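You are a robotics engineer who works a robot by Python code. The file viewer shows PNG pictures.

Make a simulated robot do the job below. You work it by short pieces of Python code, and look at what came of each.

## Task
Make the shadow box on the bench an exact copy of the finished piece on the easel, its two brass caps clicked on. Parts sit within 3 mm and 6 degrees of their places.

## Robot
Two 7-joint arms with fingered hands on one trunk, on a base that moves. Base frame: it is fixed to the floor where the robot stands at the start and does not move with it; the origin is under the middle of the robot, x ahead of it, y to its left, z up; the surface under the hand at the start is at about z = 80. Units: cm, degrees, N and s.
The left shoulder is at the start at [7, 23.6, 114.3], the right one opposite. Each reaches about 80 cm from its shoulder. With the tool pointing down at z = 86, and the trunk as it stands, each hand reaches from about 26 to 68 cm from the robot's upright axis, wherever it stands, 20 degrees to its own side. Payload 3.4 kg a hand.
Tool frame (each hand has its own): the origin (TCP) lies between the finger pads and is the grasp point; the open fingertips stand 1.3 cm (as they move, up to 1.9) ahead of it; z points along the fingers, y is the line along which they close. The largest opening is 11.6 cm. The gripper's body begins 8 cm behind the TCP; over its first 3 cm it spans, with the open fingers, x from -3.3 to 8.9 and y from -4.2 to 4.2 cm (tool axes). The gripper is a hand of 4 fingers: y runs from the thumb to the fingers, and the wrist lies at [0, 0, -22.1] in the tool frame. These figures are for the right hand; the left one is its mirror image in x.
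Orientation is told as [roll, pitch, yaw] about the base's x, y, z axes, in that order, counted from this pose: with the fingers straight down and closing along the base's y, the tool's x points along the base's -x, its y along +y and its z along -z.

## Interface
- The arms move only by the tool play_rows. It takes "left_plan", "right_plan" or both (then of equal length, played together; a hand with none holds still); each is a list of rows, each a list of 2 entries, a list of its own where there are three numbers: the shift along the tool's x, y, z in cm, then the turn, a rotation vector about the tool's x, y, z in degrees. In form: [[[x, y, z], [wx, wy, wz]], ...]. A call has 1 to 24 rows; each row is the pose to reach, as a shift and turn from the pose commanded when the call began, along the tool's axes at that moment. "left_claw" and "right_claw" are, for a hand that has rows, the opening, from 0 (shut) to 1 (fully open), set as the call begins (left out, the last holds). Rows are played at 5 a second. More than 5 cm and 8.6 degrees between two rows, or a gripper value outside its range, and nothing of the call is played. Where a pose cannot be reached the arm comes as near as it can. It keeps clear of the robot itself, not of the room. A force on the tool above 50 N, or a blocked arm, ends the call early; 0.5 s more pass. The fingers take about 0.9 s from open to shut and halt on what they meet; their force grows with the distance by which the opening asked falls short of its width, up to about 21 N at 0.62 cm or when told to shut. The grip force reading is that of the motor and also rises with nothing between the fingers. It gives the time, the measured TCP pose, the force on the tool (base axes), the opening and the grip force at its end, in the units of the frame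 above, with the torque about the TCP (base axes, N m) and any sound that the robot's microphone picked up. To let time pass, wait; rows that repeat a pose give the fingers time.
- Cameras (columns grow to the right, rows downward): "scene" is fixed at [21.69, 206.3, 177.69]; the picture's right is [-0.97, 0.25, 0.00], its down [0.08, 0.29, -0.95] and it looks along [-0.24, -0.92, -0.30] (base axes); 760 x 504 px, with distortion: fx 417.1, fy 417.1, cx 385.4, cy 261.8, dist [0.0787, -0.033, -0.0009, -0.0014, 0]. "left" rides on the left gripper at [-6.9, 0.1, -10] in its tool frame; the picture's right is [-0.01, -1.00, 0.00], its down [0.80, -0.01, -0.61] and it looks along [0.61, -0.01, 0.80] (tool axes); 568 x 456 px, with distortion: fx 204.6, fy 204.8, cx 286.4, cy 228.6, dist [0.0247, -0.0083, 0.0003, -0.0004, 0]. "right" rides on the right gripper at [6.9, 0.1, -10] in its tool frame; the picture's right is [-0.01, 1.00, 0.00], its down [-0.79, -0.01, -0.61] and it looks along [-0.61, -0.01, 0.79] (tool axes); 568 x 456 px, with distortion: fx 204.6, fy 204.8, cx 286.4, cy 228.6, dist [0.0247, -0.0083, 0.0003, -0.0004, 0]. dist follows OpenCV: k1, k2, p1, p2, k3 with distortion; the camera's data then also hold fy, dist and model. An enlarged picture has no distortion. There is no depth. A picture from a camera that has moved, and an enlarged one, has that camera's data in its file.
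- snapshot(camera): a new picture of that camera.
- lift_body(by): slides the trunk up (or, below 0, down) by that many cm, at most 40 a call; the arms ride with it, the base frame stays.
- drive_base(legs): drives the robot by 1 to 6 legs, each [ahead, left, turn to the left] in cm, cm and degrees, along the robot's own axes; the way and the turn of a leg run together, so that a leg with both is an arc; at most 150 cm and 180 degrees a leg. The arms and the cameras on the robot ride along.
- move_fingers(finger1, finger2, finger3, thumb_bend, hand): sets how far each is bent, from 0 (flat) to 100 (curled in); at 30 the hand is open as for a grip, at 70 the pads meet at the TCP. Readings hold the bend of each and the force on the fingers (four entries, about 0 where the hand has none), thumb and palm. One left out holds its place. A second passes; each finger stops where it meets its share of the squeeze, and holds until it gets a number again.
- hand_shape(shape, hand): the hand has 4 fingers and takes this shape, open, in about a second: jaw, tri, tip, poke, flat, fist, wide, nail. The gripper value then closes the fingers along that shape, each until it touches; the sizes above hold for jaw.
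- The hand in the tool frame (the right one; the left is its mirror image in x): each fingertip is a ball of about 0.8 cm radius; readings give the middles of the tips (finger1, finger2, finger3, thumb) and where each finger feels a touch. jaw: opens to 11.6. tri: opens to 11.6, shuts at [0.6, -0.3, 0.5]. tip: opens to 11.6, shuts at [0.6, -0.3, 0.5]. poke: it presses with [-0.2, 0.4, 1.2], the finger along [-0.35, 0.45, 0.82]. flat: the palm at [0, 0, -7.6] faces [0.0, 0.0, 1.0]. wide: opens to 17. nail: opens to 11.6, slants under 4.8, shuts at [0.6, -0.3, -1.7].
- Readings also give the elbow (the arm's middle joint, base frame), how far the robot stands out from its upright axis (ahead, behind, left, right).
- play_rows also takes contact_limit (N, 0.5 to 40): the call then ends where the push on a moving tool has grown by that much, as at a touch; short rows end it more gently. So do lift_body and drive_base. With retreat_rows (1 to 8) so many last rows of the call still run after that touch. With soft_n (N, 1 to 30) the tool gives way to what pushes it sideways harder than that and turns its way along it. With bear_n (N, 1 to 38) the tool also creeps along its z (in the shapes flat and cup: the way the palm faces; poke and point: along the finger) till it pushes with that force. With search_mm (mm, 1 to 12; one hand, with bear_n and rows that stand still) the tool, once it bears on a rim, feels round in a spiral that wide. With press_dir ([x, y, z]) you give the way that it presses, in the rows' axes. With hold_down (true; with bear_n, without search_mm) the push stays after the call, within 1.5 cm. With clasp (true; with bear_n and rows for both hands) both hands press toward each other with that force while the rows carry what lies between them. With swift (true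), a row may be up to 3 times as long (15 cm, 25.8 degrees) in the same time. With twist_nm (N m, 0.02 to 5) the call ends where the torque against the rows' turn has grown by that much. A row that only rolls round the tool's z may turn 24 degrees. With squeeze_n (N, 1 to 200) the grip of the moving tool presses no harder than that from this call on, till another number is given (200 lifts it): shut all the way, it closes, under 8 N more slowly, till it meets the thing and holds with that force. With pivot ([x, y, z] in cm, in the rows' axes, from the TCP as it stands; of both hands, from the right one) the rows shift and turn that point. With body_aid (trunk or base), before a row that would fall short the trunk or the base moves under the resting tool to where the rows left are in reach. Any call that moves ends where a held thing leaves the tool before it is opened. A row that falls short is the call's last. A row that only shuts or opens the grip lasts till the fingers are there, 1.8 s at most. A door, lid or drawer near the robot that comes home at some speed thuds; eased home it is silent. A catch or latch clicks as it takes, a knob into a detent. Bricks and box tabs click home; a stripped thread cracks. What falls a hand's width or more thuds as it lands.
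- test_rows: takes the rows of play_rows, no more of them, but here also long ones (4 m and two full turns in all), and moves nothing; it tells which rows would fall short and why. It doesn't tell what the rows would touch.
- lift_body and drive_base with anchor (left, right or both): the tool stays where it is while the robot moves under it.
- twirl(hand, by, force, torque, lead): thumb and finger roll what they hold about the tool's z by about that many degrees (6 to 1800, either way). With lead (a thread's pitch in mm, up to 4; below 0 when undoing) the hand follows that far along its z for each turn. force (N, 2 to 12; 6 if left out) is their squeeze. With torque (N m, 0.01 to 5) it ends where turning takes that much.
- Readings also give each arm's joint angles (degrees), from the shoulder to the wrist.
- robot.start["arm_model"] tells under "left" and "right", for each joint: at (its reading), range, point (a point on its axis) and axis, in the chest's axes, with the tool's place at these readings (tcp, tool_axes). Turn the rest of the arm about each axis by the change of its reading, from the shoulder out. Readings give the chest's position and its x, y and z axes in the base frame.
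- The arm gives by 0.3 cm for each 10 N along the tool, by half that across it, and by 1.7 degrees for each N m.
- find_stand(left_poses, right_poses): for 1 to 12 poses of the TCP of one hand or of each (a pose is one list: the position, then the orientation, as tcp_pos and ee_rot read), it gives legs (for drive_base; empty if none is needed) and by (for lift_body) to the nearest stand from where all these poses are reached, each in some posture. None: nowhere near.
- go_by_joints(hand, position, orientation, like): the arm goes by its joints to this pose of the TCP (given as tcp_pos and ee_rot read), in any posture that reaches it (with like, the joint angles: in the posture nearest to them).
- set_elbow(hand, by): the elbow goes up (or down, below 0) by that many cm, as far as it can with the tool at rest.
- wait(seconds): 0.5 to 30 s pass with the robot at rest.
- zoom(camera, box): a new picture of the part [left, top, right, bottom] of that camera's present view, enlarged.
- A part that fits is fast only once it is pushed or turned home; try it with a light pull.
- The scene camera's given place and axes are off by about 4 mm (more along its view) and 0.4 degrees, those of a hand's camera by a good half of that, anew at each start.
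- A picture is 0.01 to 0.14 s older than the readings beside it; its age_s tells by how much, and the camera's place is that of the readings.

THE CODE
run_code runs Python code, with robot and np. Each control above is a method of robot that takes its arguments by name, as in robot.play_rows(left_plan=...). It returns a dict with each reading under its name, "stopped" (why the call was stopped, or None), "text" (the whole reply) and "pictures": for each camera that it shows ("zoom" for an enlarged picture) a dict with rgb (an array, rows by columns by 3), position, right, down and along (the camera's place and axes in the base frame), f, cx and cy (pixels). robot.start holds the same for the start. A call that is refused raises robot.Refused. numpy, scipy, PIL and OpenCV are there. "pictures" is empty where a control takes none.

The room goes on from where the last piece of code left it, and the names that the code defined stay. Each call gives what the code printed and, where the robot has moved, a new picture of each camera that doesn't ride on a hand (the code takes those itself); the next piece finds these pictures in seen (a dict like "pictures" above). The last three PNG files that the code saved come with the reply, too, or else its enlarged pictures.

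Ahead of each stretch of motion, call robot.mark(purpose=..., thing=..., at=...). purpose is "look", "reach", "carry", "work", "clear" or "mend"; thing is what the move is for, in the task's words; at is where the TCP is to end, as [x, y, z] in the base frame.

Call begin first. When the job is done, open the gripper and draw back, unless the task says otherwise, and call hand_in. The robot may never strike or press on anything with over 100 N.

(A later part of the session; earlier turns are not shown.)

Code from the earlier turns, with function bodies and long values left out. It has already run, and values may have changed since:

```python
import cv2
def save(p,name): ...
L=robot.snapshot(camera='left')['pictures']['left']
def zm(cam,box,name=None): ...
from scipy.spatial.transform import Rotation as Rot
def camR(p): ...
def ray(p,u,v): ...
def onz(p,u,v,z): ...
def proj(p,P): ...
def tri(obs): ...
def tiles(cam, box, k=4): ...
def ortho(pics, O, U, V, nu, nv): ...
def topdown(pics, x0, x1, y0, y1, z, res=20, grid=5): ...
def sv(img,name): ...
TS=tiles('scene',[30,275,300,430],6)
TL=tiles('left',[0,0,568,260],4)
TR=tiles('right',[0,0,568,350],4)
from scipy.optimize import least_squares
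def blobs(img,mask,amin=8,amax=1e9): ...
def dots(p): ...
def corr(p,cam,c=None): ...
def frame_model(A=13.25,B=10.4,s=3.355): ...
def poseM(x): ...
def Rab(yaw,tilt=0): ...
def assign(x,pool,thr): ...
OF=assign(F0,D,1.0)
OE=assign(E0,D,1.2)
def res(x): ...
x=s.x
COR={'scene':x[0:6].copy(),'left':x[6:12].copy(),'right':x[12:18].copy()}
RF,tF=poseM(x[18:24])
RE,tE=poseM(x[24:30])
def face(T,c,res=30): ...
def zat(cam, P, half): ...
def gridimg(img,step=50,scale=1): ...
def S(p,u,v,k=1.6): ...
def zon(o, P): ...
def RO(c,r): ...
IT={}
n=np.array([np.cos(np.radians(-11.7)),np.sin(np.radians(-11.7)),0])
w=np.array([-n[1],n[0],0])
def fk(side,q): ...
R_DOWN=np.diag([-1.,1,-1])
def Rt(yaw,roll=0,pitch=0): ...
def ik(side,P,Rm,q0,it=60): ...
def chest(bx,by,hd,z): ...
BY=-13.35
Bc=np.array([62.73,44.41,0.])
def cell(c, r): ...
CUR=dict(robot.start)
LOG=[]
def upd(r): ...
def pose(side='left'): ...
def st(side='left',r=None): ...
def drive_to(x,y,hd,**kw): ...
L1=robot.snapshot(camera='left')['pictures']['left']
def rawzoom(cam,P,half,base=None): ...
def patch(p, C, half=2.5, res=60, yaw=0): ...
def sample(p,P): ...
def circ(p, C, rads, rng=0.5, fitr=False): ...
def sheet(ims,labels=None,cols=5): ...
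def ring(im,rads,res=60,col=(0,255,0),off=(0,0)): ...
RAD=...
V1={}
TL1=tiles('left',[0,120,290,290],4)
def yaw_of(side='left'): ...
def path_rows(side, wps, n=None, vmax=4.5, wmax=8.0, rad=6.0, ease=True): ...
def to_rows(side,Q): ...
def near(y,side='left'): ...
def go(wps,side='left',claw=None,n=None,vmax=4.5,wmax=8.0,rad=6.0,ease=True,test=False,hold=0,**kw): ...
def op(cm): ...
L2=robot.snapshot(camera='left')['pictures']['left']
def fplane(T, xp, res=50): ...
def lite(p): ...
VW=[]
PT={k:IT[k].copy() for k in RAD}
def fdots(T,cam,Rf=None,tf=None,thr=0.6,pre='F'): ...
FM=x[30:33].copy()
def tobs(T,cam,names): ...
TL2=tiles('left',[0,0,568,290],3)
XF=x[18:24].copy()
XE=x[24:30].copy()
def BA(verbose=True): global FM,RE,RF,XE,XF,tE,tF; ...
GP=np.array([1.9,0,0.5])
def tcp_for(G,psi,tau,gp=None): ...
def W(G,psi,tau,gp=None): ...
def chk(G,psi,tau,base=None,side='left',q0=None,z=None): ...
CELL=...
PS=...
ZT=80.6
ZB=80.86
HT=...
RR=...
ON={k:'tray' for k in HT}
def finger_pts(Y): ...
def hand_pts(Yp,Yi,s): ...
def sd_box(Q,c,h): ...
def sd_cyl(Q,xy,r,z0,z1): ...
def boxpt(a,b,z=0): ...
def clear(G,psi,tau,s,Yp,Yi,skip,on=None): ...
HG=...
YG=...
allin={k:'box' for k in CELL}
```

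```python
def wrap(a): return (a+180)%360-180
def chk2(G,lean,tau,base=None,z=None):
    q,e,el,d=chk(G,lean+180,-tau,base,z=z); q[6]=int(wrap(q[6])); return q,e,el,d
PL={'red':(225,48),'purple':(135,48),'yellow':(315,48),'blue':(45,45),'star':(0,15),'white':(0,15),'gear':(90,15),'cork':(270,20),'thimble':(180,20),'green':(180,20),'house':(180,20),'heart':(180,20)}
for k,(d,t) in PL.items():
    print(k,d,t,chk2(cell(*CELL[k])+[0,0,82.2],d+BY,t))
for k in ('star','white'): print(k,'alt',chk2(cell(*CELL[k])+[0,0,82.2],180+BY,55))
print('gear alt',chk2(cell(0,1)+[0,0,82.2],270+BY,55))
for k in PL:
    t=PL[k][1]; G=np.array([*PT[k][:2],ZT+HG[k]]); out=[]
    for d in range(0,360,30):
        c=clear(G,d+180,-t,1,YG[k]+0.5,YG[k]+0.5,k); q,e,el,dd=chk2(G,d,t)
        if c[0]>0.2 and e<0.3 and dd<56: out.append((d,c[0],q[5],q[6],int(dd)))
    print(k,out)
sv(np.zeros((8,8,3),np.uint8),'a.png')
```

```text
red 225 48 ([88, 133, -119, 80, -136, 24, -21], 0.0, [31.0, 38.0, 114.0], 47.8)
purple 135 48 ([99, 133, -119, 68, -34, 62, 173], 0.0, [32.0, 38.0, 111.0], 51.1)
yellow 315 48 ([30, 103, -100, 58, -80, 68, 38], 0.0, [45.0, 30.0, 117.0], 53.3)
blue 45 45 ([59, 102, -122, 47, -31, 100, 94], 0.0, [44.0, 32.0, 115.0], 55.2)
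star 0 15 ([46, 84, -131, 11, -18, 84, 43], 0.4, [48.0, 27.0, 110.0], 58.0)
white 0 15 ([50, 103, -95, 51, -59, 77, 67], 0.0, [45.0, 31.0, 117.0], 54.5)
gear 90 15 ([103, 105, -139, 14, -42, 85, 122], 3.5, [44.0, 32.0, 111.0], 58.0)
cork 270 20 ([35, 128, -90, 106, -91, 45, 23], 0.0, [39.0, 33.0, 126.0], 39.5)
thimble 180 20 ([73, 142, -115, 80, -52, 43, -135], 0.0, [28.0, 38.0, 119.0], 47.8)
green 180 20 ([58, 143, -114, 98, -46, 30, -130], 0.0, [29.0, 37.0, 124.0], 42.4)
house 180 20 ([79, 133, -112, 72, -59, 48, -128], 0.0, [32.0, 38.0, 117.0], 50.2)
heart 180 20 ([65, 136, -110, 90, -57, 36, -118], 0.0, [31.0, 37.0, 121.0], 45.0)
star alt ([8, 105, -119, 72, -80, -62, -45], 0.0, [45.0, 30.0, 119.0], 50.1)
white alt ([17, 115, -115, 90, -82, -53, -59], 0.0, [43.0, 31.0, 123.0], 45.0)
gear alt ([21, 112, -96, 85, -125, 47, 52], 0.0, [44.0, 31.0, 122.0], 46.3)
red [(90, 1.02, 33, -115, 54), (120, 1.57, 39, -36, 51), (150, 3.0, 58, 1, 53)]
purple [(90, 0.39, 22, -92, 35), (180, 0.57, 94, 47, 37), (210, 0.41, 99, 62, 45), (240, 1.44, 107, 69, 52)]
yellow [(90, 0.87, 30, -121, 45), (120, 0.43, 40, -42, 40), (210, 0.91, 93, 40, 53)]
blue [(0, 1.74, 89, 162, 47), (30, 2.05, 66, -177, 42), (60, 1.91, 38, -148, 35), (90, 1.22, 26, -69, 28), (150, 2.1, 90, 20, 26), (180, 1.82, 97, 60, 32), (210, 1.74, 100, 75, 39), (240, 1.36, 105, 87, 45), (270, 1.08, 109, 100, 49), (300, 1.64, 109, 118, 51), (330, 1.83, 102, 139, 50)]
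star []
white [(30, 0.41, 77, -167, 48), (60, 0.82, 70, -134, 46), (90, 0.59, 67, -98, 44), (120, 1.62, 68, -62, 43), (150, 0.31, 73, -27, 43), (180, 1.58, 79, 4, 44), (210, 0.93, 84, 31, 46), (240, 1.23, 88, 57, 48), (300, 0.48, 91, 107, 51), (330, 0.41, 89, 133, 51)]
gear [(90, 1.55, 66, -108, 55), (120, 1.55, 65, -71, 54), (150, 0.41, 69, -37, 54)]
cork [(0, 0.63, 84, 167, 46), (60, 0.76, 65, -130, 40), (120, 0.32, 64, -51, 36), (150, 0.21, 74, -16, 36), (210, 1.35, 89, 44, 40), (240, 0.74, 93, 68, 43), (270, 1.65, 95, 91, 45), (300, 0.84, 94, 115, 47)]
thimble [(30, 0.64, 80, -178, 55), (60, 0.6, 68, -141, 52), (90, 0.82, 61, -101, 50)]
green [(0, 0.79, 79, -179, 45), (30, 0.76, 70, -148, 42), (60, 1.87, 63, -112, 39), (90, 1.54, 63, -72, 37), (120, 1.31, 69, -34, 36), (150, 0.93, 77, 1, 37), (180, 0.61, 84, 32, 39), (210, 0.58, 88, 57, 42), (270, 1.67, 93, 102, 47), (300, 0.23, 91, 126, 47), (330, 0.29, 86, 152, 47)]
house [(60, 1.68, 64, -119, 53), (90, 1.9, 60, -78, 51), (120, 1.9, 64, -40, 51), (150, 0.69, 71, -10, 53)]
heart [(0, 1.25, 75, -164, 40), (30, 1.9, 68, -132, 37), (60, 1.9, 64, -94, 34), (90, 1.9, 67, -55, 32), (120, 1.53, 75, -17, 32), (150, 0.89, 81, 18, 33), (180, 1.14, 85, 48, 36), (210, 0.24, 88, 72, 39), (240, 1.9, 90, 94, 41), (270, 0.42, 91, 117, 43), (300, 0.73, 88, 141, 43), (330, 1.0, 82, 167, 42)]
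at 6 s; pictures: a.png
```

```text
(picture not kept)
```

```python
def pinch_now(gp=None):
    P,R=pose(); return P+R@(GP if gp is None else gp)
Gb=np.array([*PT['blue'][:2],ZT+1.8]); Gc=cell(3,2)+[0,0,ZB+1.8]
print(go([W(Gb+[0,0,6],40,-45),W(Gb,40,-45),W(Gb+[0,0,10],50,-45),W(Gc+[0,0,10],211.65,-45),W(Gc,211.65,-45)],test=True))
print(clear(Gb,40,-45,1,2.8,2.8,'blue'))
robot.mark(purpose='reach',thing='blue spool',at=tcp_for(Gb,40,-45).round(1).tolist())
r=go([W(Gb+[0,0,6],40,-45)],claw=op(4.0)); st(); print(pinch_now(),CUR['left_elbow'])
L3=robot.snapshot(camera='left')['pictures']['left']; save(L3,'l.png')
```

```text
left hand would fall short: row 16, 17, 18, 19, 20, 21, 22, 23, 24 (row 16: joint 3, 6 at its end (1 is at the shoulder); short by 5.0 cm and 15.0 degrees; another posture of the arm reaches the last pose; with body_aid the robot looks for a place from which the rows are in reach)
left fingertips at the last pose, as now bent (base frame): [[54.1, 33.2, 85.1], [56.4, 34.6, 82.4], [53.5, 39.3, 82.4], [51.2, 37.9, 85.1]]
(1.8, 'green')
t 9.8 stop: None | tcp [47.63, -16.21, 89.94] [0.1, -44.7, 39.4] F [0.0, -0.7, 0.0] w 3.87 grip 0.0 ff [0.0, 0.1, 0.0, 0.0, 0.0, 0.1] q [101, 26, -117, 107, -96, 110, 78]
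[ 46.85762266 -16.84330858  88.24815087] [50.11, -1.94, 118.14]
at 10 s; pictures: scene, l.png
```

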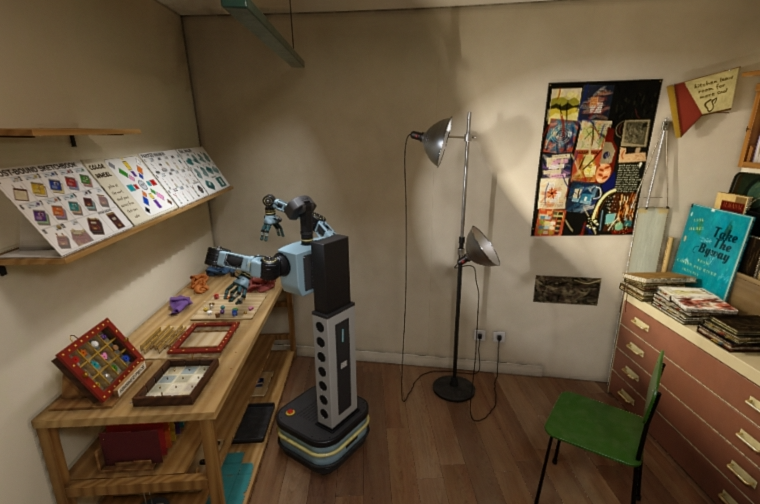

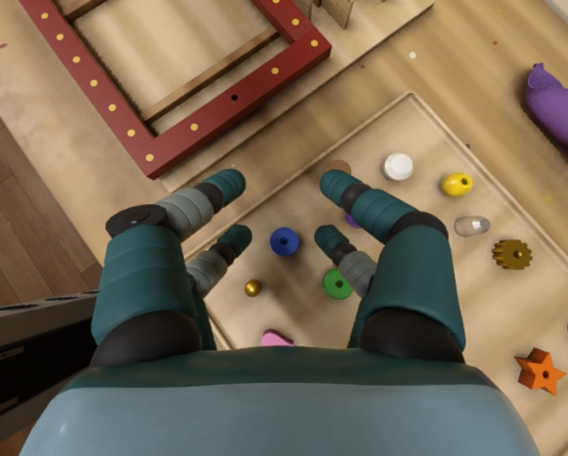

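```python
T3=tiles('left',[0,0,568,400],3)
VW.append(dict(cam='left',obs=fdots(T3,'left')+tobs(T3,'left',['blue','white','yellow','thimble','gear','star','green'])))
BA()
for k in ('blue','purple','star','cork'): print(k,np.round(PT[k],2))
def meas(k,C0=None,rads=None,rng=0.4,half=47.5):
    C0=PT[k] if C0 is None else C0; p=rawzoom('left',C0,half); q=corr(p,'left'); C,s=circ(q,C0,rads or RAD[k],rng)
    return C,s,q
C,s,q=meas('blue'); print(C,s); sv(ring(patch(q,C,2.5,50),RAD['blue'],50),'a.png')
for vs in (16,30,40):
    b=n*3.5+w*(vs-14.3); print(vs,chk2(Gc,31.65,45,base=(b[0],b[1],-50)))
```

```text
left blue [0.02 0.01] 12.8 | left white [-0.05  0.03] 5.9 | left yellow [-0.07  0.13] 7.5 | left thimble [-0.07  0.08] 6.4 | left gear [-0.11  0.14] 6.6 | left star [-0.01  0.13] 7.2 | left green [0.01 0.04] 6.1 | 
rms 0.93
scene [ 0.417  0.021 -0.16  -0.026 -0.01  -0.058]
left [ 0.109  0.008  0.273  0.18  -0.158 -0.242]
right [ 0.285  0.148 -0.054 -0.149  0.011 -0.126]
sd left [0.082 0.054 0.126 0.067 0.065 0.087]
frame [57.71  8.88 82.82] [13.153 10.145  3.334]
views [[0.0, 0.0, -0.0, -0.0, -0.0, -0.0], [0.01, 0.01, -0.0, -0.01, 0.0, -0.01], [0.01, -0.01, 0.01, 0.02, 0.06, -0.08], [-0.02, 0.01, -0.01, 0.02, 0.01, 0.04], [-0.0, -0.01, 0.05, 0.01, -0.02, -0.04], [0.01, 0.01, -0.03, -0.04, -0.07, 0.04]]
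blue [ 47.   -16.84  83.17]
purple [ 53.65 -20.82  82.69]
star [ 52.9  -42.54  81.73]
cork [ 55.49 -16.59  82.94]
[ 46.97825994 -16.82419852  83.17452761] 15.206607
16 ([57, 103, -121, 48, -30, 100, 94], 0.0, [45.0, 31.0, 115.0], 55.1)
30 ([41, 115, -95, 88, -32, 82, 117], 0.0, [45.0, 46.0, 121.0], 45.5)
40 ([43, 114, -88, 104, -36, 73, 134], 0.0, [48.0, 56.0, 121.0], 40.3)
at 10 s; pictures: a.png
```

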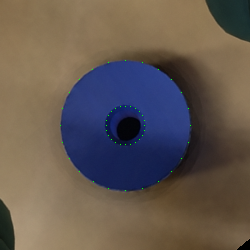

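```python
ZT=80.57
Gb=np.array([46.985,-16.83,ZT+1.7])
r=go([W(Gb,39.5,-45)],vmax=2.0); st(); print(pinch_now()-Gb)
C,s,q=meas('blue',half=60); print('seen',C,s)
def still(k=1,side='left',claw=None,**kw):
    a={side+'_plan':[[[0,0,0],[0,0,0]]]*k}
    if claw is not None: a[side+'_claw']=float(claw)
    return upd(robot.play_rows(**a,**kw))
if np.linalg.norm((pinch_now()-C)[:2])<0.25:
    r=still(1,claw=op(1.9),squeeze_n=7); st(); print(CUR['left_fingertips'],CUR['left_bend'])
C2,s,q=meas('blue',half=60); print('after',C2,s)
sv(q['rgb'],'a.png'); h0=zat('scene',Gb+[0,0,2],25); sv(h0['rgb'],'b.png')
```

```text
t 11.3 stop: None | tcp [47.73, -16.37, 84.11] [-0.2, -45.3, 39.8] F [-0.4, -0.1, 0.4] w 3.87 grip 0.0 ff [0.0, 0.1, 0.0, 0.0, 0.0, 0.0] q [97, 22, -124, 102, -99, 102, 80]
[-0.00760917 -0.16932204  0.13778579]
seen [ 46.98325994 -16.80419852  83.17452761] 16.61383
t 12.7 stop: None | tcp [47.73, -16.36, 84.12] [-0.2, -45.2, 39.9] F [-0.7, -0.4, 0.6] w 2.04 grip 0.1 ff [0.0, 1.1, 1.1, 0.1, 0.0, 0.0] q [97, 22, -124, 102, -99, 102, 80]
[[-1.95, 1.63, 0.43], [1.88, 1.97, 0.56], [1.9, -1.95, 0.49], [-1.89, -1.68, 0.43]] [64.0, 62.0, 62.0, 63.0]
after [ 47.02825994 -16.90419852  83.17452761] 15.272194
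at 13 s; pictures: scene, a.png, b.png
```

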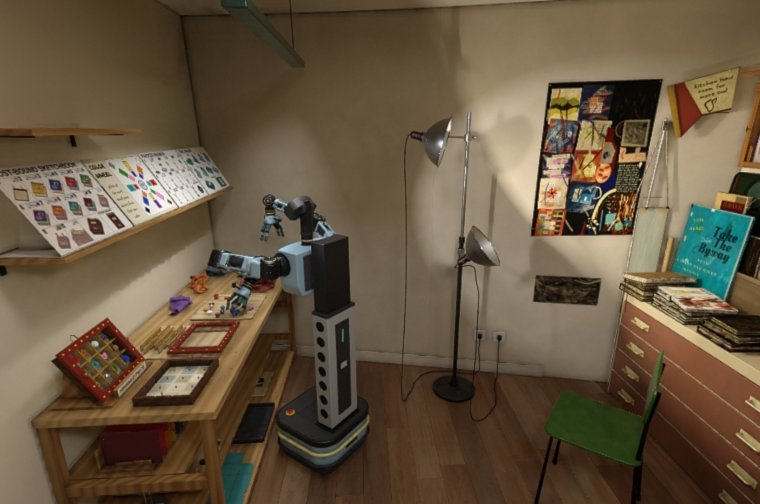

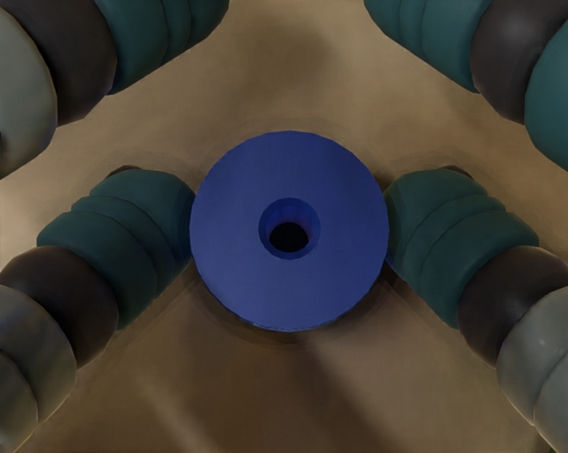

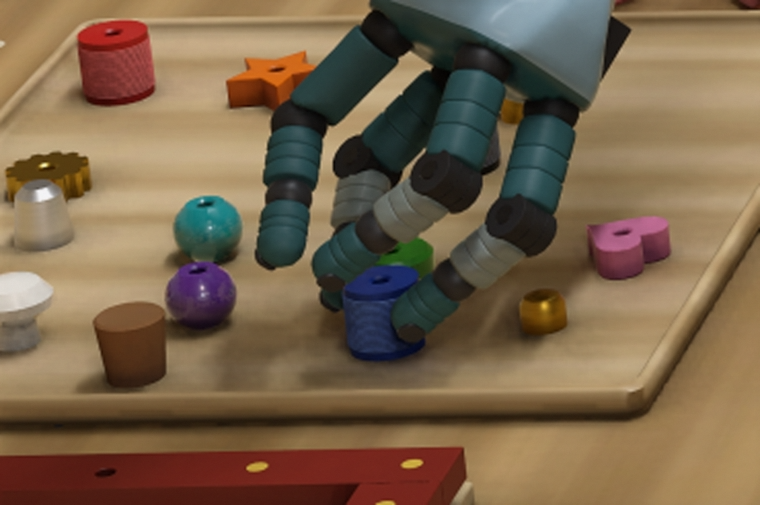

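```python
r=still(1,claw=0,squeeze_n=8); st(); print(CUR['left_fingertips'],CUR['left_bend'])
C2,s,q=meas('blue',half=60); print('after',C2,s)
P_,R_=pose(); HOLD=dict(k='blue',top=R_.T@(C2-P_),up=R_.T@np.array([0,0,1.]),rot=list(CUR['left_ee_rot'])); print(HOLD)
sv(q['rgb'],'a.png')
```

```text
t 17.9 stop: None | tcp [47.73, -16.36, 84.11] [-0.2, -45.3, 39.8] F [-0.7, 0.6, 0.1] w 0.77 grip 8.1 ff [0.0, 7.2, 7.2, 0.0, 0.0, 0.0] q [97, 22, -124, 102, -99, 102, 80]
[[-1.84, 0.62, 0.26], [1.9, 2.01, 0.41], [1.91, -1.71, 0.37], [-1.9, -0.64, 0.26]] [71.0, 62.0, 64.0, 72.0]
after [ 46.91825994 -16.81419852  83.17452761] 15.895779
{'k': 'blue', 'top': array([1.30810572, 0.17067655, 0.00746736]), 'up': array([-0.71079947, -0.00245531, -0.70339042]), 'rot': [-0.2, -45.3, 39.8]}
at 18 s; pictures: scene, a.png
```

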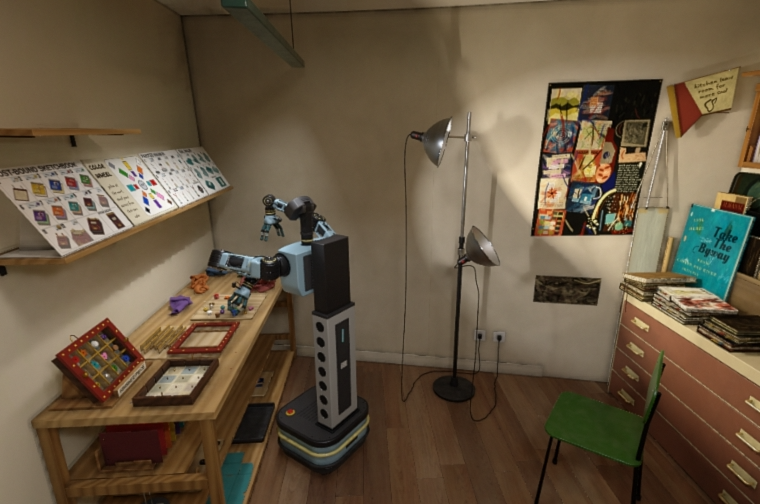

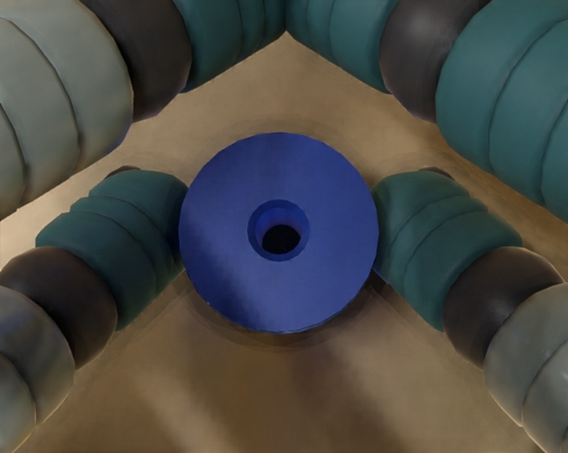

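```python
def stand(vs,hd=-50,ub=3.5):
    b=n*ub+w*(vs-14.3); return drive_to(b[0],b[1],hd)
robot.mark(purpose='carry',thing='blue spool',at=tcp_for(Gc,211.65,-45).round(1).tolist())
G=pinch_now()
r=go([W(G+[0,0,4],39.8,-45.2),W(G+[2,10,11],85,-45.2)],rad=3); st()
r=stand(34); st(); print(CUR['robot x, y, heading'],pinch_now())
Gh=Gc+[0,0,6]
print(go([W(Gc+[0,0,10],205,-45.2),W(Gh,211.65,-45.2),W(Gc,211.65,-45.2)],test=True))
L4=robot.snapshot(camera='left')['pictures']['left']; save(L4,'l.png')
```

```text
t 20.0 stop: None | tcp [49.19, -5.81, 95.02] [-0.1, -44.8, 85.4] F [-0.8, -0.1, 0.1] w 0.77 grip 7.9 ff [0.0, 7.1, 7.1, 0.0, 0.0, 0.1] q [112, 45, -123, 108, -71, 113, 101]
t 22.0 stop: None | tcp [53.04, 11.49, 95.06] [0.0, -44.9, 84.8] F [0.0, -0.5, -0.3] w 0.77 grip 8.4 ff [0.0, 7.1, 7.2, 0.1, 0.0, 0.1] q [112, 45, -123, 108, -71, 114, 101]
[7.55, 18.95, -50.4] [52.95001001 10.50117652 93.3646741 ]
left hand would fall short: row 9, 10, 11, 12, 13, 14, 15, 16, 17, 18, 19 (row 9: joint 3, 6 at its end (1 is at the shoulder); short by 1.5 cm and 7.0 degrees; another posture of the arm reaches the last pose; with body_aid the robot looks for a place from which the rows are in reach)
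left fingertips at the last pose, as now bent (base frame): [[52.9, 35.0, 85.5], [55.8, 35.2, 82.8], [53.9, 38.4, 82.8], [52.2, 36.0, 85.5]]
at 22 s; pictures: scene, l.png
```

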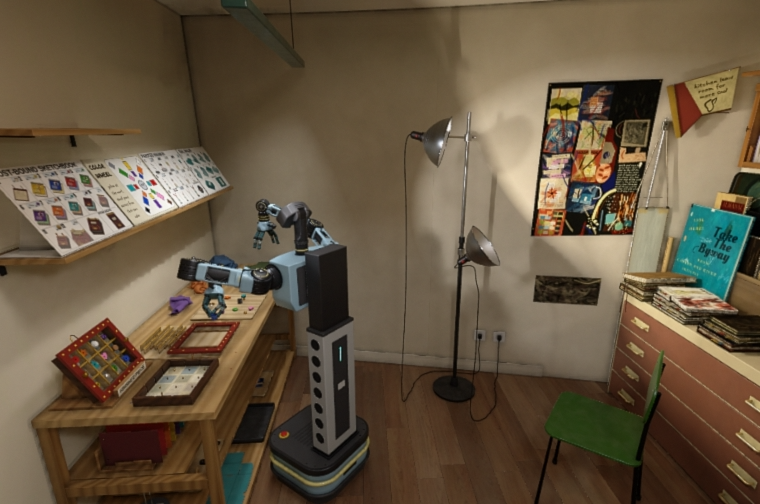

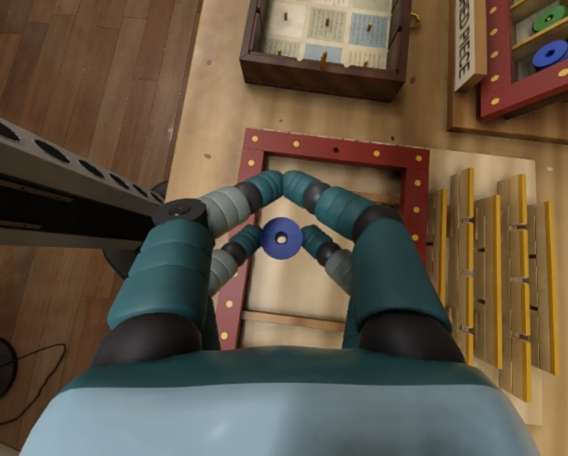

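```python
def rebase(wps,base,dz=0):
    x0,y0,h0=CUR['robot x, y, heading']; bx,by,hd=base; Rz=Rot.from_euler('z',h0-hd,degrees=True).as_matrix()
    return [(*(Rz@(np.array(w_[:3])-[bx,by,dz])+[x0,y0,0]),w_[3]+h0-hd,*w_[4:]) for w_ in wps]
def B(ub,vb,hd): b=n*ub+w*vb; return (b[0],b[1],hd)
def short(t): return t.split('\n')[0][:170]
for ub,vb,hd in [(5,32,-12),(5,36,-12),(5,32,-25),(5,40,-25),(4,40,-40)]:
    b=B(ub,vb,hd); 
    t=go(rebase([W(Gc+[0,0,10],205,-45.2),W(Gh,211.65,-45.2),W(Gc,211.65,-45.2)],b),test=True)
    x0,y0,h0=CUR['robot x, y, heading']; Pn=Rot.from_euler('z',hd-h0,degrees=True).as_matrix()@(pinch_now()-[x0,y0,0])+[b[0],b[1],0]
    print(ub,vb,hd,short(t),chk2(Gc,31.65,45,base=b),'rides to',np.round(Pn,1))
T4=tiles('left',[200,0,568,420],3)
VW.append(dict(cam='left',obs=fdots(T4,'left'))); print(len(VW[-1]['obs'])); BA()
sv(np.zeros((8,8,3),np.uint8),'a.png')
```

```text
5 32 -12 every row is in reach ([73, 46, -91, 83, -56, 86, 163], 0.0, [46.0, 65.0, 108.0], 47.2) rides to [52.2 51.9 93.4]
5 36 -12 every row is in reach ([73, 42, -92, 83, -56, 83, 167], 0.0, [48.0, 67.0, 108.0], 47.2) rides to [53.  55.8 93.4]
5 32 -25 every row is in reach ([65, 70, -85, 97, -56, 81, 165], 0.0, [48.0, 66.0, 110.0], 42.5) rides to [56.  42.2 93.4]
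5 40 -25 every row is in reach ([68, 59, -87, 97, -57, 75, 174], 0.0, [52.0, 70.0, 108.0], 42.5) rides to [57.6 50.  93.4]
4 40 -40 every row is in reach ([57, 84, -82, 109, -53, 69, 170], 0.0, [54.0, 69.0, 112.0], 38.4) rides to [58.2 38.2 93.4]
7
rms 0.93
scene [ 0.381 -0.043  0.058 -0.03  -0.001 -0.057]
left [ 0.199  0.024  0.233  0.165 -0.162 -0.231]
right [ 0.193  0.17  -0.083 -0.148  0.006 -0.119]
sd left [0.067 0.052 0.13  0.063 0.057 0.082]
frame [57.7   8.77 82.88] [13.145 10.138  3.332]
views [[0.0, -0.0, 0.0, -0.0, -0.0, -0.0], [0.01, 0.01, -0.0, -0.01, 0.0, -0.01], [0.03, -0.0, 0.03, 0.05, 0.05, -0.1], [-0.03, -0.0, -0.03, -0.0, 0.03, 0.05], [-0.0, -0.0, 0.04, 0.02, -0.02, -0.05], [-0.0, 0.04, -0.05, -0.01, -0.06, 0.04], [0.02, -0.02, 0.01, -0.02, -0.02, 0.0]]
at 24 s; pictures: scene, a.png
```

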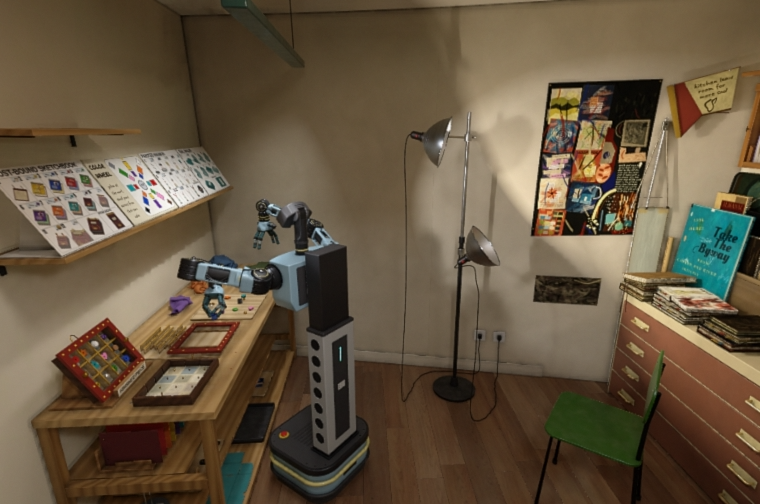

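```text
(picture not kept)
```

```python
for ub,vb,hd in [(5,21,-25),(5,21,-15),(5,25,-20)]:
    b=B(ub,vb,hd); 
    t=go(rebase([W(Gc+[0,0,10],205,-45.2),W(Gh,211.65,-45.2),W(Gc,211.65,-45.2)],b),test=True)
    print(ub,vb,hd,short(t),chk2(Gc,31.65,45,base=b))
b=B(5,23,-20); t=go(rebase([W(Gc+[0,0,10],205,-45.2),W(Gh,211.65,-45.2),W(Gc,211.65,-45.2)],b),test=True); print(short(t))
if t.startswith('every'):
    r=drive_to(*b); st(); print(CUR['robot x, y, heading'],pinch_now())
    r=go([W(Gc+[0,0,9],200,-45.2),W(Gh,211.65,-45.2)]); st(); print(pinch_now(),CUR['left_elbow'])
L5=robot.snapshot(camera='left')['pictures']['left']; save(L5,'l.png')
```

```text
5 21 -25 every row is in reach ([62, 80, -83, 90, -54, 90, 150], 0.0, [43.0, 59.0, 111.0], 44.9)
5 21 -15 every row is in reach ([71, 62, -89, 80, -56, 94, 151], 0.0, [42.0, 59.0, 109.0], 47.9)
5 25 -20 every row is in reach ([67, 68, -87, 89, -56, 88, 156], 0.0, [44.0, 62.0, 110.0], 45.3)
every row is in reach
t 28.6 stop: None | tcp [52.36, 37.69, 95.04] [-0.2, -45.1, 115.2] F [0.0, 0.1, -0.1] w 0.77 grip 7.6 ff [0.1, 7.0, 7.1, 0.0, 0.0, 0.1] q [112, 45, -123, 108, -71, 114, 101]
[9.51, 20.8, -20.0] [52.78181836 36.79768948 93.34122067]
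t 32.9 stop: None | tcp [53.91, 36.59, 90.5] [-0.1, -45.3, -148.0] F [0.4, 0.7, -0.3] w 0.77 grip 8.0 ff [0.0, 7.1, 7.0, 0.0, 0.0, 0.0] q [106, 71, -125, 93, -43, 88, 153]
[54.74151577 37.11061775 88.79778418] [43.18, 60.94, 116.28]
at 33 s; pictures: scene, l.png
```

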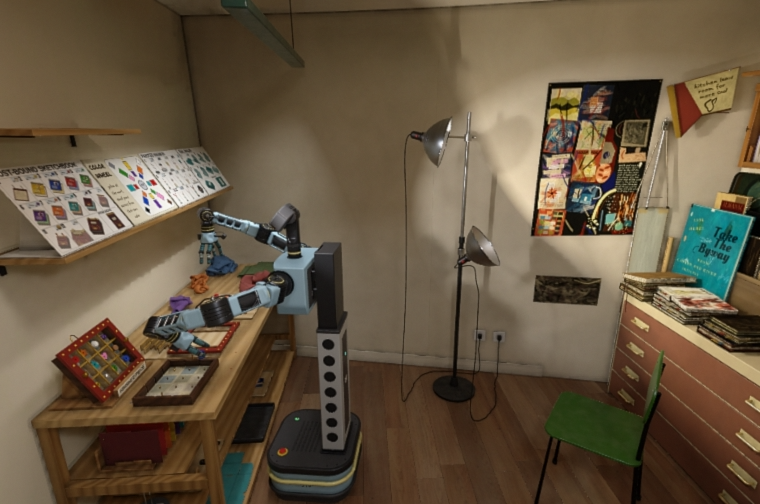

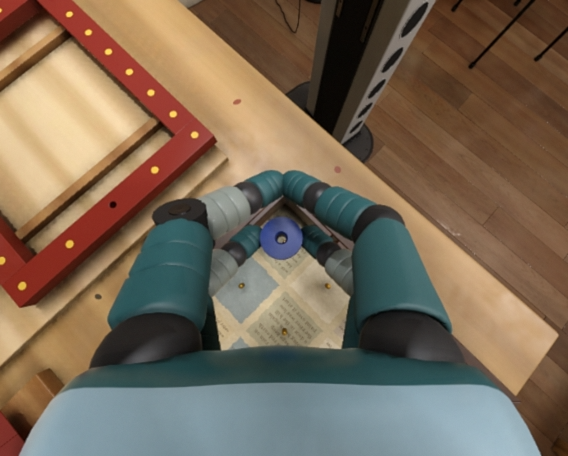

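```python
T5=tiles('left',[0,0,300,310],3); VW.append(dict(cam='left',obs=fdots(T5,'left'))); print(len(VW[-1]['obs'])); BA()
def hullmask(q,P,shape):
    uv=proj(q,P); m=np.zeros(shape[:2],np.uint8); h=cv2.convexHull((uv*16).astype(np.int32)); cv2.fillConvexPoly(m,h,1,shift=4); return m>0
A_=np.linspace(0,2*np.pi,24,endpoint=False); E_=np.stack([np.cos(A_),np.sin(A_),0*A_],1)
def revolve(C,prof,up=(0,0,1)):
    up=np.array(up,float); a=np.cross([0,1,0],up); a/=np.linalg.norm(a); b=np.cross(up,a); M=np.array([a,b,up])
    return np.vstack([C+(E_*r+[0,0,z])@M for r,z in prof])
PIN=[(.235,0),(.235,.62),(.11,.93)]; POST=[(.235,0),(.235,1.7),(.11,1.98)]
def brass(img):
    im=cv2.GaussianBlur(img,(0,0),0.8).astype(float); r,g,b=im[...,0],im[...,1],im[...,2]
    return (b<0.5*r)&(g>0.5*r)&(r>25)
def fitpin(q,C,prof=PIN,rng=0.6):
    C=np.array(C,float); m=brass(q['rgb'])&hullmask(q,revolve(C,[(r+rng,z) for r,z in prof]),q['rgb'].shape)
    m=cv2.morphologyEx(m.astype(np.uint8),cv2.MORPH_OPEN,np.ones((3,3)))
    nn,lab,stt,cen=cv2.connectedComponentsWithStats(m)
    if nn<2: return None,0
    m=lab==1+stt[1:,4].argmax(); ys,xs=np.nonzero(m); mm=np.zeros(m.shape,np.uint8); cv2.fillConvexPoly(mm,cv2.convexHull(np.c_[xs,ys]),1); ys,xs=np.nonzero(mm)
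    zc=C[2]+prof[-1][1]/2
    for _ in range(3):
        h=hullmask(q,revolve(C,prof),m.shape); y2,x2=np.nonzero(h)
        C=C+onz(q,xs.mean(),ys.mean(),zc)-onz(q,x2.mean(),y2.mean(),zc)
    return C,len(xs)/len(x2)
def pins(cells,show=True):
    base=robot.snapshot(camera='left')['pictures']['left']; out={}; ims=[]
    for c in cells:
        C0=cell(*c)+[0,0,ZB]; u,v=proj(corr(base,'left'),C0)
        if not(10<u<558 and 10<v<446): continue
        q=corr(rawzoom('left',C0,47.5,base),'left'); C,f=fitpin(q,C0)
        if C is None: continue
        if 0.75<f<1.25: out[c]=C
        if show: print(c,np.round(C-C0,2)[:2],round(f,2),end=' | ')
    print(); return out
def held(rads=None,rng=0.4):
    P,R=pose(); C0=P+R@HOLD['top']; C,s,q=meas(HOLD['k'],C0,rads,rng,half=60); HOLD['top']=R.T@(C-P); return C,C-C0,s,q
po=pins([(3,1),(2,1),(2,2)])
C,d,s,q=held(); print('held top',C,d,s,'target',cell(3,2))
qq=zat('left',cell(2.7,1.7)+[0,0,81],80); im=qq['rgb'].copy()
for c in [(3,1),(2,1),(2,2),(3,2)]:
    cv2.polylines(im,[cv2.convexHull(proj(qq,revolve(cell(*c)+[0,0,ZB],PIN)).round().astype(np.int32))],True,(0,255,0),1)
sv(im,'a.png')
```

```text
10
rms 0.94
scene [ 0.536 -0.021  0.077 -0.027  0.033 -0.042]
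left [ 0.161  0.016  0.281  0.168 -0.168 -0.219]
right [ 0.226  0.133 -0.057 -0.149 -0.012 -0.094]
sd left [0.033 0.037 0.089 0.051 0.048 0.07 ]
frame [57.67  8.81 82.83] [13.145 10.139  3.332]
views [[0.0, -0.0, 0.0, -0.0, 0.0, -0.0], [0.01, 0.01, -0.0, -0.01, -0.0, -0.01], [0.03, -0.0, 0.03, 0.06, 0.04, -0.09], [-0.02, 0.0, -0.02, 0.0, 0.01, 0.06], [-0.0, -0.01, 0.04, 0.02, -0.03, -0.04], [-0.0, 0.04, -0.05, -0.02, -0.05, 0.06], [0.02, -0.04, 0.01, -0.04, -0.02, 0.02], [-0.01, 0.01, -0.01, 0.0, 0.03, -0.04]]
(3, 1) [-0.11  0.08] 0.83 | (2, 1) [-0.13  0.07] 1.02 | (2, 2) [-0.12  0.05] 0.98 | 
held top [55.05605839 37.06493092 89.56473712] [0.28  0.135 0.   ] 18.40866 target [54.81404335 37.03859374  0.        ]
at 36 s; pictures: a.png
```

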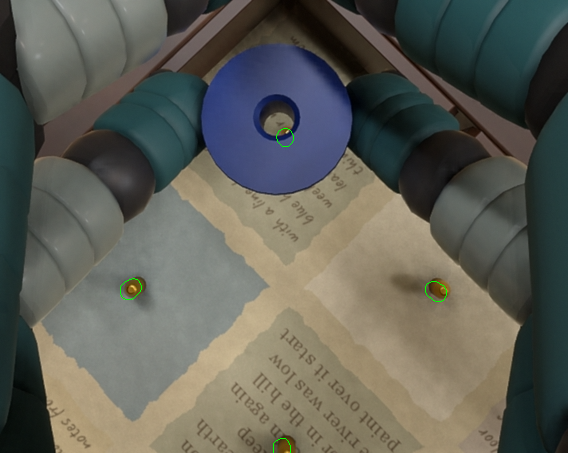

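```python
r=robot.snapshot(camera='left'); print([k for k in r if k!='pictures'][:12]); print(r['text'][:300])
p=r['pictures']['left']; print(p['position'],L5['position'],p['along'],L5['along'])
# nominal mount from the first picture
def mount(p,P,R): return R.T@(np.array(p['position'])-P),camR(p)@R
for pp,lg in ((L,robot.start),(L1,LOG[1]),(L2,LOG[2]),(L3,LOG[3])):
    P=np.array(lg['left_tcp_pos']); R=Rot.from_euler('xyz',lg['left_ee_rot'],degrees=True).as_matrix()@R_DOWN
    t,M=mount(pp,P,R); print(np.round(t,3),np.round(M,4).tolist())
sv(np.zeros((8,8,3),np.uint8),'a.png')
```

```text
['stopped', 'text', 'taken']
taken
[ 56.04  37.72 102.27] [ 56.04  37.71 102.26] [-0.1225 -0.069  -0.9901] [-0.1225 -0.0689 -0.9901]
[-7.0120e+00 -8.0000e-03 -1.0062e+01] [[-0.0121, -0.9999, 0.0005], [0.7959, -0.0099, -0.6054], [0.6054, -0.0069, 0.7959]]
[-6.977e+00 -7.000e-03 -9.964e+00] [[-0.0082, -1.0, 0.0004], [0.7956, -0.0067, -0.6058], [0.6057, -0.0046, 0.7956]]
[ -6.968   0.029 -10.02 ] [[-0.0091, -1.0, 0.0014], [0.7947, -0.0081, -0.607], [0.607, -0.0045, 0.7947]]
[ -6.925  -0.033 -10.001] [[-0.0084, -1.0, 0.0007], [0.7955, -0.0071, -0.6059], [0.6059, -0.0045, 0.7955]]
at 38 s; pictures: a.png
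```

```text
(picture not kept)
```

```python
print(HOLD['top'],CUR['left_fingertips'])
P_,R_=pose(); Ct=P_+R_@HOLD['top']
C,s,q=meas('blue',Ct,[1.3],0.2,half=30); print(circ(q,C,[1.3],0.1,True),circ(q,C,[.39],0.1,True))
Cb,sb,sc=circ(q,C-[0,0,2.45],[0.28],0.3,True); print('bottom',Cb,sb,sc)
im=q['rgb'].copy()
for cc,rr in ((C,1.3),(C,.39),(Cb,.28*sc)):
    for uv in proj(q,cc+E_*rr): cv2.circle(im,tuple(uv.round().astype(int)),1,(0,255,0),-1)
sv(im,'a.png'); h0=zat('scene',Ct-[0,0,1.5],18); im=h0['rgb'].copy()
for z in (0,-2.6):
    for uv in proj(h0,C+E_*1.3+[0,0,z]): cv2.circle(im,tuple(uv.round().astype(int)),1,(0,255,0),-1)
sv(im,'b.png')
```

```text
[ 1.52544945  0.20418407 -0.21222321] [[-1.84, 0.62, 0.26], [1.9, 2.01, 0.41], [1.91, -1.71, 0.37], [-1.9, -0.64, 0.26]]
(array([55.08105839, 37.08493092, 89.56473712]), np.float32(9.859745), np.float64(1.0)) (array([55.05105839, 37.06493092, 89.56473712]), np.float32(9.023116), np.float64(0.9900000000000001))
bottom [54.96605839 36.99993092 87.11473712] 8.8923855 1.0
at 40 s; pictures: a.png, b.png
```

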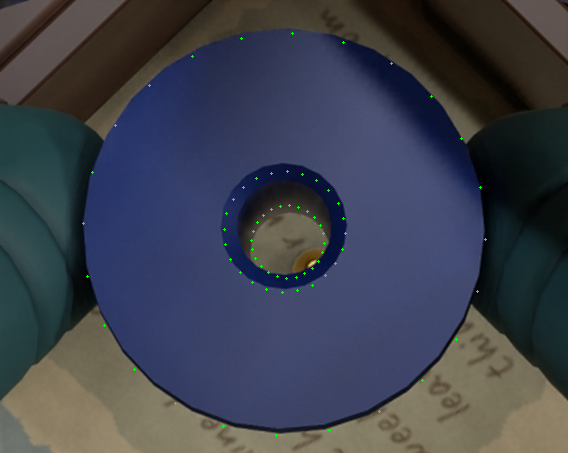

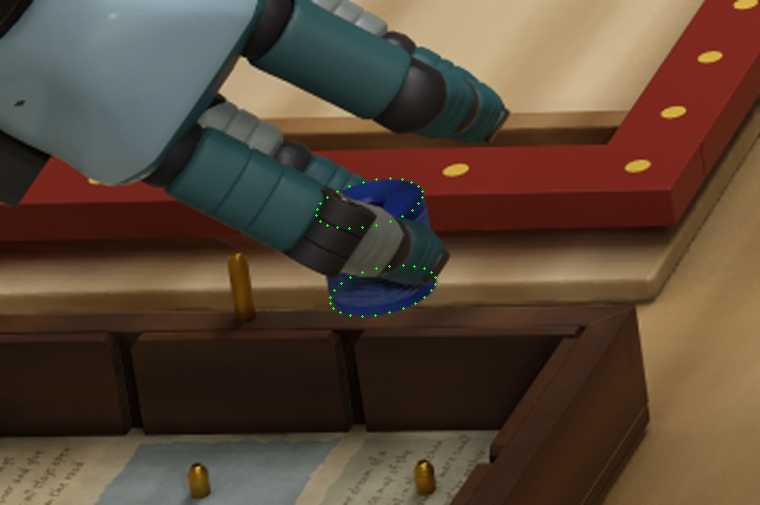

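```python
tip=onz(q,312,264,81.79); print('pin via bore',tip)
Bc=Bc+[-0.12,0.065,0]; print(cell(3,2))
HOLD['bot']=R_.T@(np.array([Cb[0],Cb[1],C[2]-2.6])-P_)
def put(T,rot=None,pt='bot',**kw):
    e=list(CUR['left_ee_rot']) if rot is None else rot
    R=Rt(e[2],e[0],e[1]); P=np.array(T,float)-R@HOLD[pt]
    return go([(*P,near(e[2]),e[0],e[1])],**kw)
def where(pt='bot'):
    P,R=pose(); return P+R@HOLD[pt]
pin=(cell(3,2)+tip*[1,1,0])/2
print(clear(pin+[0,0,ZB+1.85],211.65,-45,1,2.4,2.4,'blue'))
r=put(pin+[0,0,82.2],vmax=2.0); st(); print(where(),pin)
P_,R_=pose(); C,s,q=meas('blue',where('top'),[1.3],0.2,half=30); print(C-where('top'))
im=q['rgb'].copy()
for uv in proj(q,pin+[0,0,81.79]+E_*.11): cv2.circle(im,tuple(uv.round().astype(int)),1,(0,255,0),-1)
for uv in proj(q,where()+[0,0,.15]+E_*.28): cv2.circle(im,tuple(uv.round().astype(int)),1,(255,0,0),-1)
sv(im,'a.png'); po=pins([(3,1),(2,1),(2,2)])
```

```text
pin via bore [54.68447007 37.04080267 81.79      ]
[54.69404335 37.10359374  0.        ]
(0.39, 'wall')
t 43.4 stop: None | tcp [53.8, 36.74, 85.62] [-0.1, -45.6, -148.1] F [0.7, 0.0, 0.5] w 0.77 grip 8.2 ff [0.1, 7.1, 7.1, 0.0, 0.0, 0.0] q [100, 69, -126, 90, -43, 83, 148]
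[54.84104439 37.1382974  82.0789589 ] [54.68925671 37.0721982   0.        ]
[-0.105 -0.045  0.   ]
(3, 1) [ 0.11 -0.02] 0.92 | (2, 2) [ 0.08 -0.04] 1.06 |
at 44 s; pictures: scene, a.png
```

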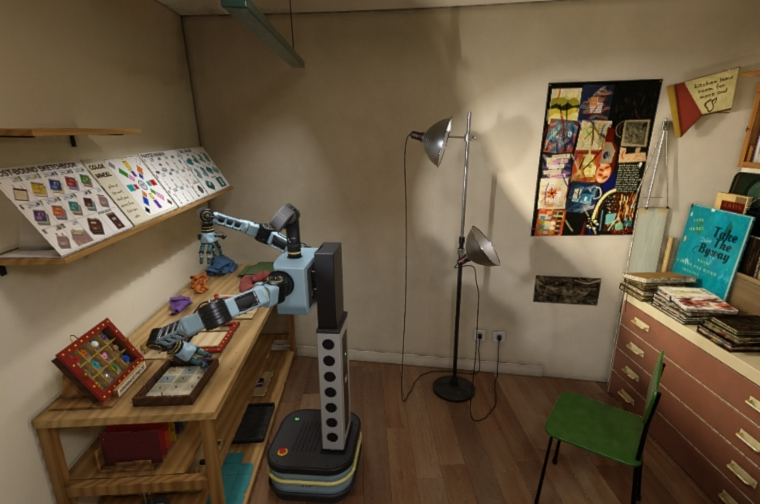

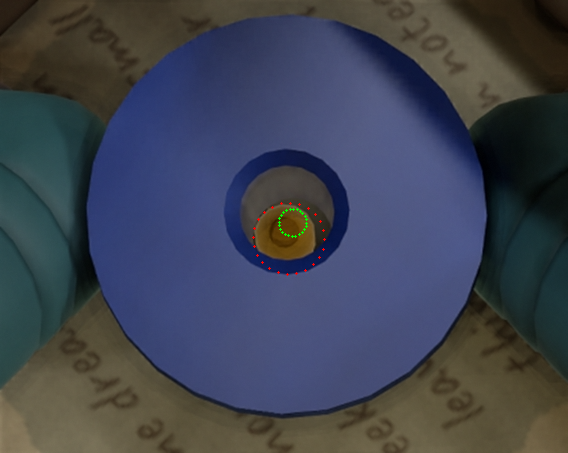

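```python
def rel(d,side='left',step=0.4,claw=None,hold=0,**kw):
    P,R=pose(side); d=np.array(d,float); N=max(1,int(np.ceil(np.linalg.norm(d)/step)))
    rows=[[(R.T@d*(i+1)/N).round(4).tolist(),[0,0,0]] for i in range(N)]; rows+=rows[-1:]*hold
    a={side+'_plan':rows}
    if claw is not None: a[side+'_claw']=float(claw)
    return upd(robot.play_rows(**a,**kw))
r=rel([0,0,-1.5],step=0.25,contact_limit=3); st(); print(where())
C,s,q=meas('blue',where('top'),[1.3],0.3,half=60); print(C-where('top')); sv(q['rgb'],'a.png')
h0=zat('scene',where('top'),25); sv(h0['rgb'],'b.png')
```

```text
t 47.4 stop: None | tcp [53.75, 36.68, 84.16] [-0.1, -45.6, -148.1] F [-0.2, 0.6, 2.3] w 0.77 grip 8.5 ff [0.0, 7.3, 7.6, 0.0, 0.0, 0.0] q [97, 67, -126, 89, -43, 82, 146]
[54.79104439 37.0782974  80.6189589 ]
[-0.105 -0.075  0.   ]
at 48 s; pictures: scene, a.png, b.png
```

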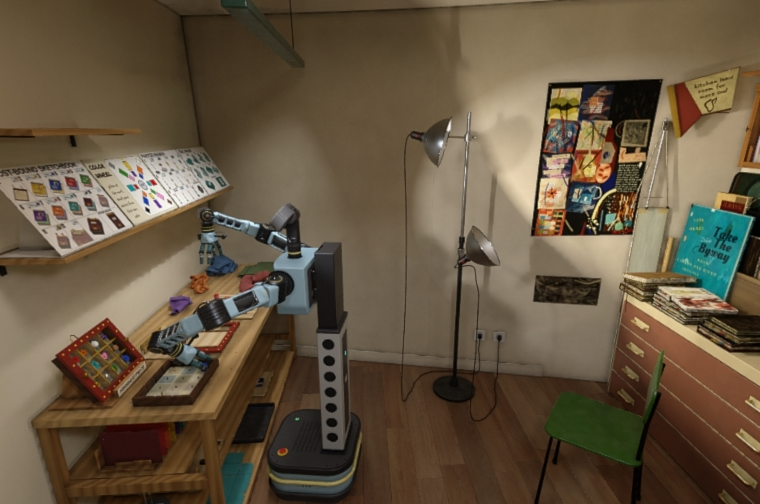

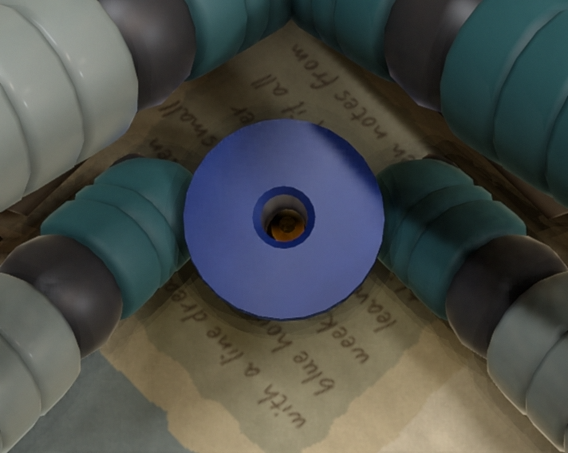

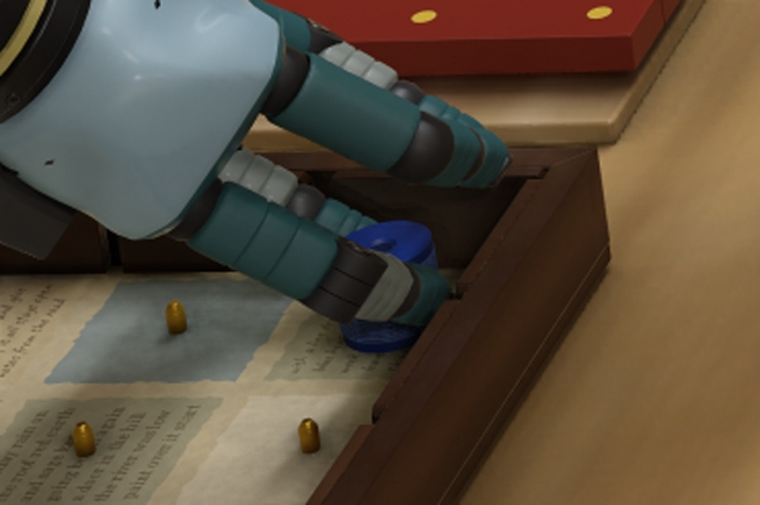

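```python
robot.mark(purpose='clear',thing='blue spool',at=(np.array(CUR['left_tcp_pos'])+[2,1,9]).round(1).tolist())
r=still(1,claw=op(3.15)); st(); print(CUR['left_fingertips'])
G=pinch_now(); e=CUR['left_ee_rot']; ld=np.array([np.cos(np.radians(e[2]+180)),np.sin(np.radians(e[2]+180)),0])
r=go([W(G+ld*0.8+[0,0,2.0],e[2],e[1]),W(G+ld*1.0+[0,0,9],e[2],e[1])],vmax=3,rad=1); st()
ON['blue']='box'
C,s,q=meas('blue',cell(3,2)+[0,0,ZB+2.6],[1.3,.39],0.4,half=60); print(C,cell(3,2),s); sv(q['rgb'],'a.png')
h0=zat('scene',C,25); im=h0['rgb'].copy()
for z in (0,-2.6):
    for uv in proj(h0,C+E_*1.3+[0,0,z]): cv2.circle(im,tuple(uv.round().astype(int)),1,(0,255,0),-1)
sv(im,'b.png')
```

```text
t 48.7 stop: None | tcp [53.62, 36.64, 84.19] [-0.1, -45.4, -148.1] F [-0.5, -0.1, -0.2] w 3.14 grip 0.0 ff [0.0, 0.1, 0.1, 0.1, 0.1, 0.0] q [97, 67, -126, 89, -43, 81, 146]
[[-1.87, 2.34, 0.4], [1.9, 2.37, 0.51], [1.82, -2.4, 0.47], [-1.87, -2.36, 0.51]]
t 50.2 stop: None | tcp [54.49, 37.23, 93.1] [-0.1, -45.4, -148.1] F [-0.3, -0.5, 0.0] w 3.17 grip 0.0 ff [0.0, 0.0, 0.1, 0.0, 0.1, 0.0] q [107, 73, -121, 93, -44, 93, 155]
[54.76404335 37.17859374 83.46      ] [54.69404335 37.10359374  0.        ] 18.307259
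at 50 s; pictures: scene, a.png, b.png
```

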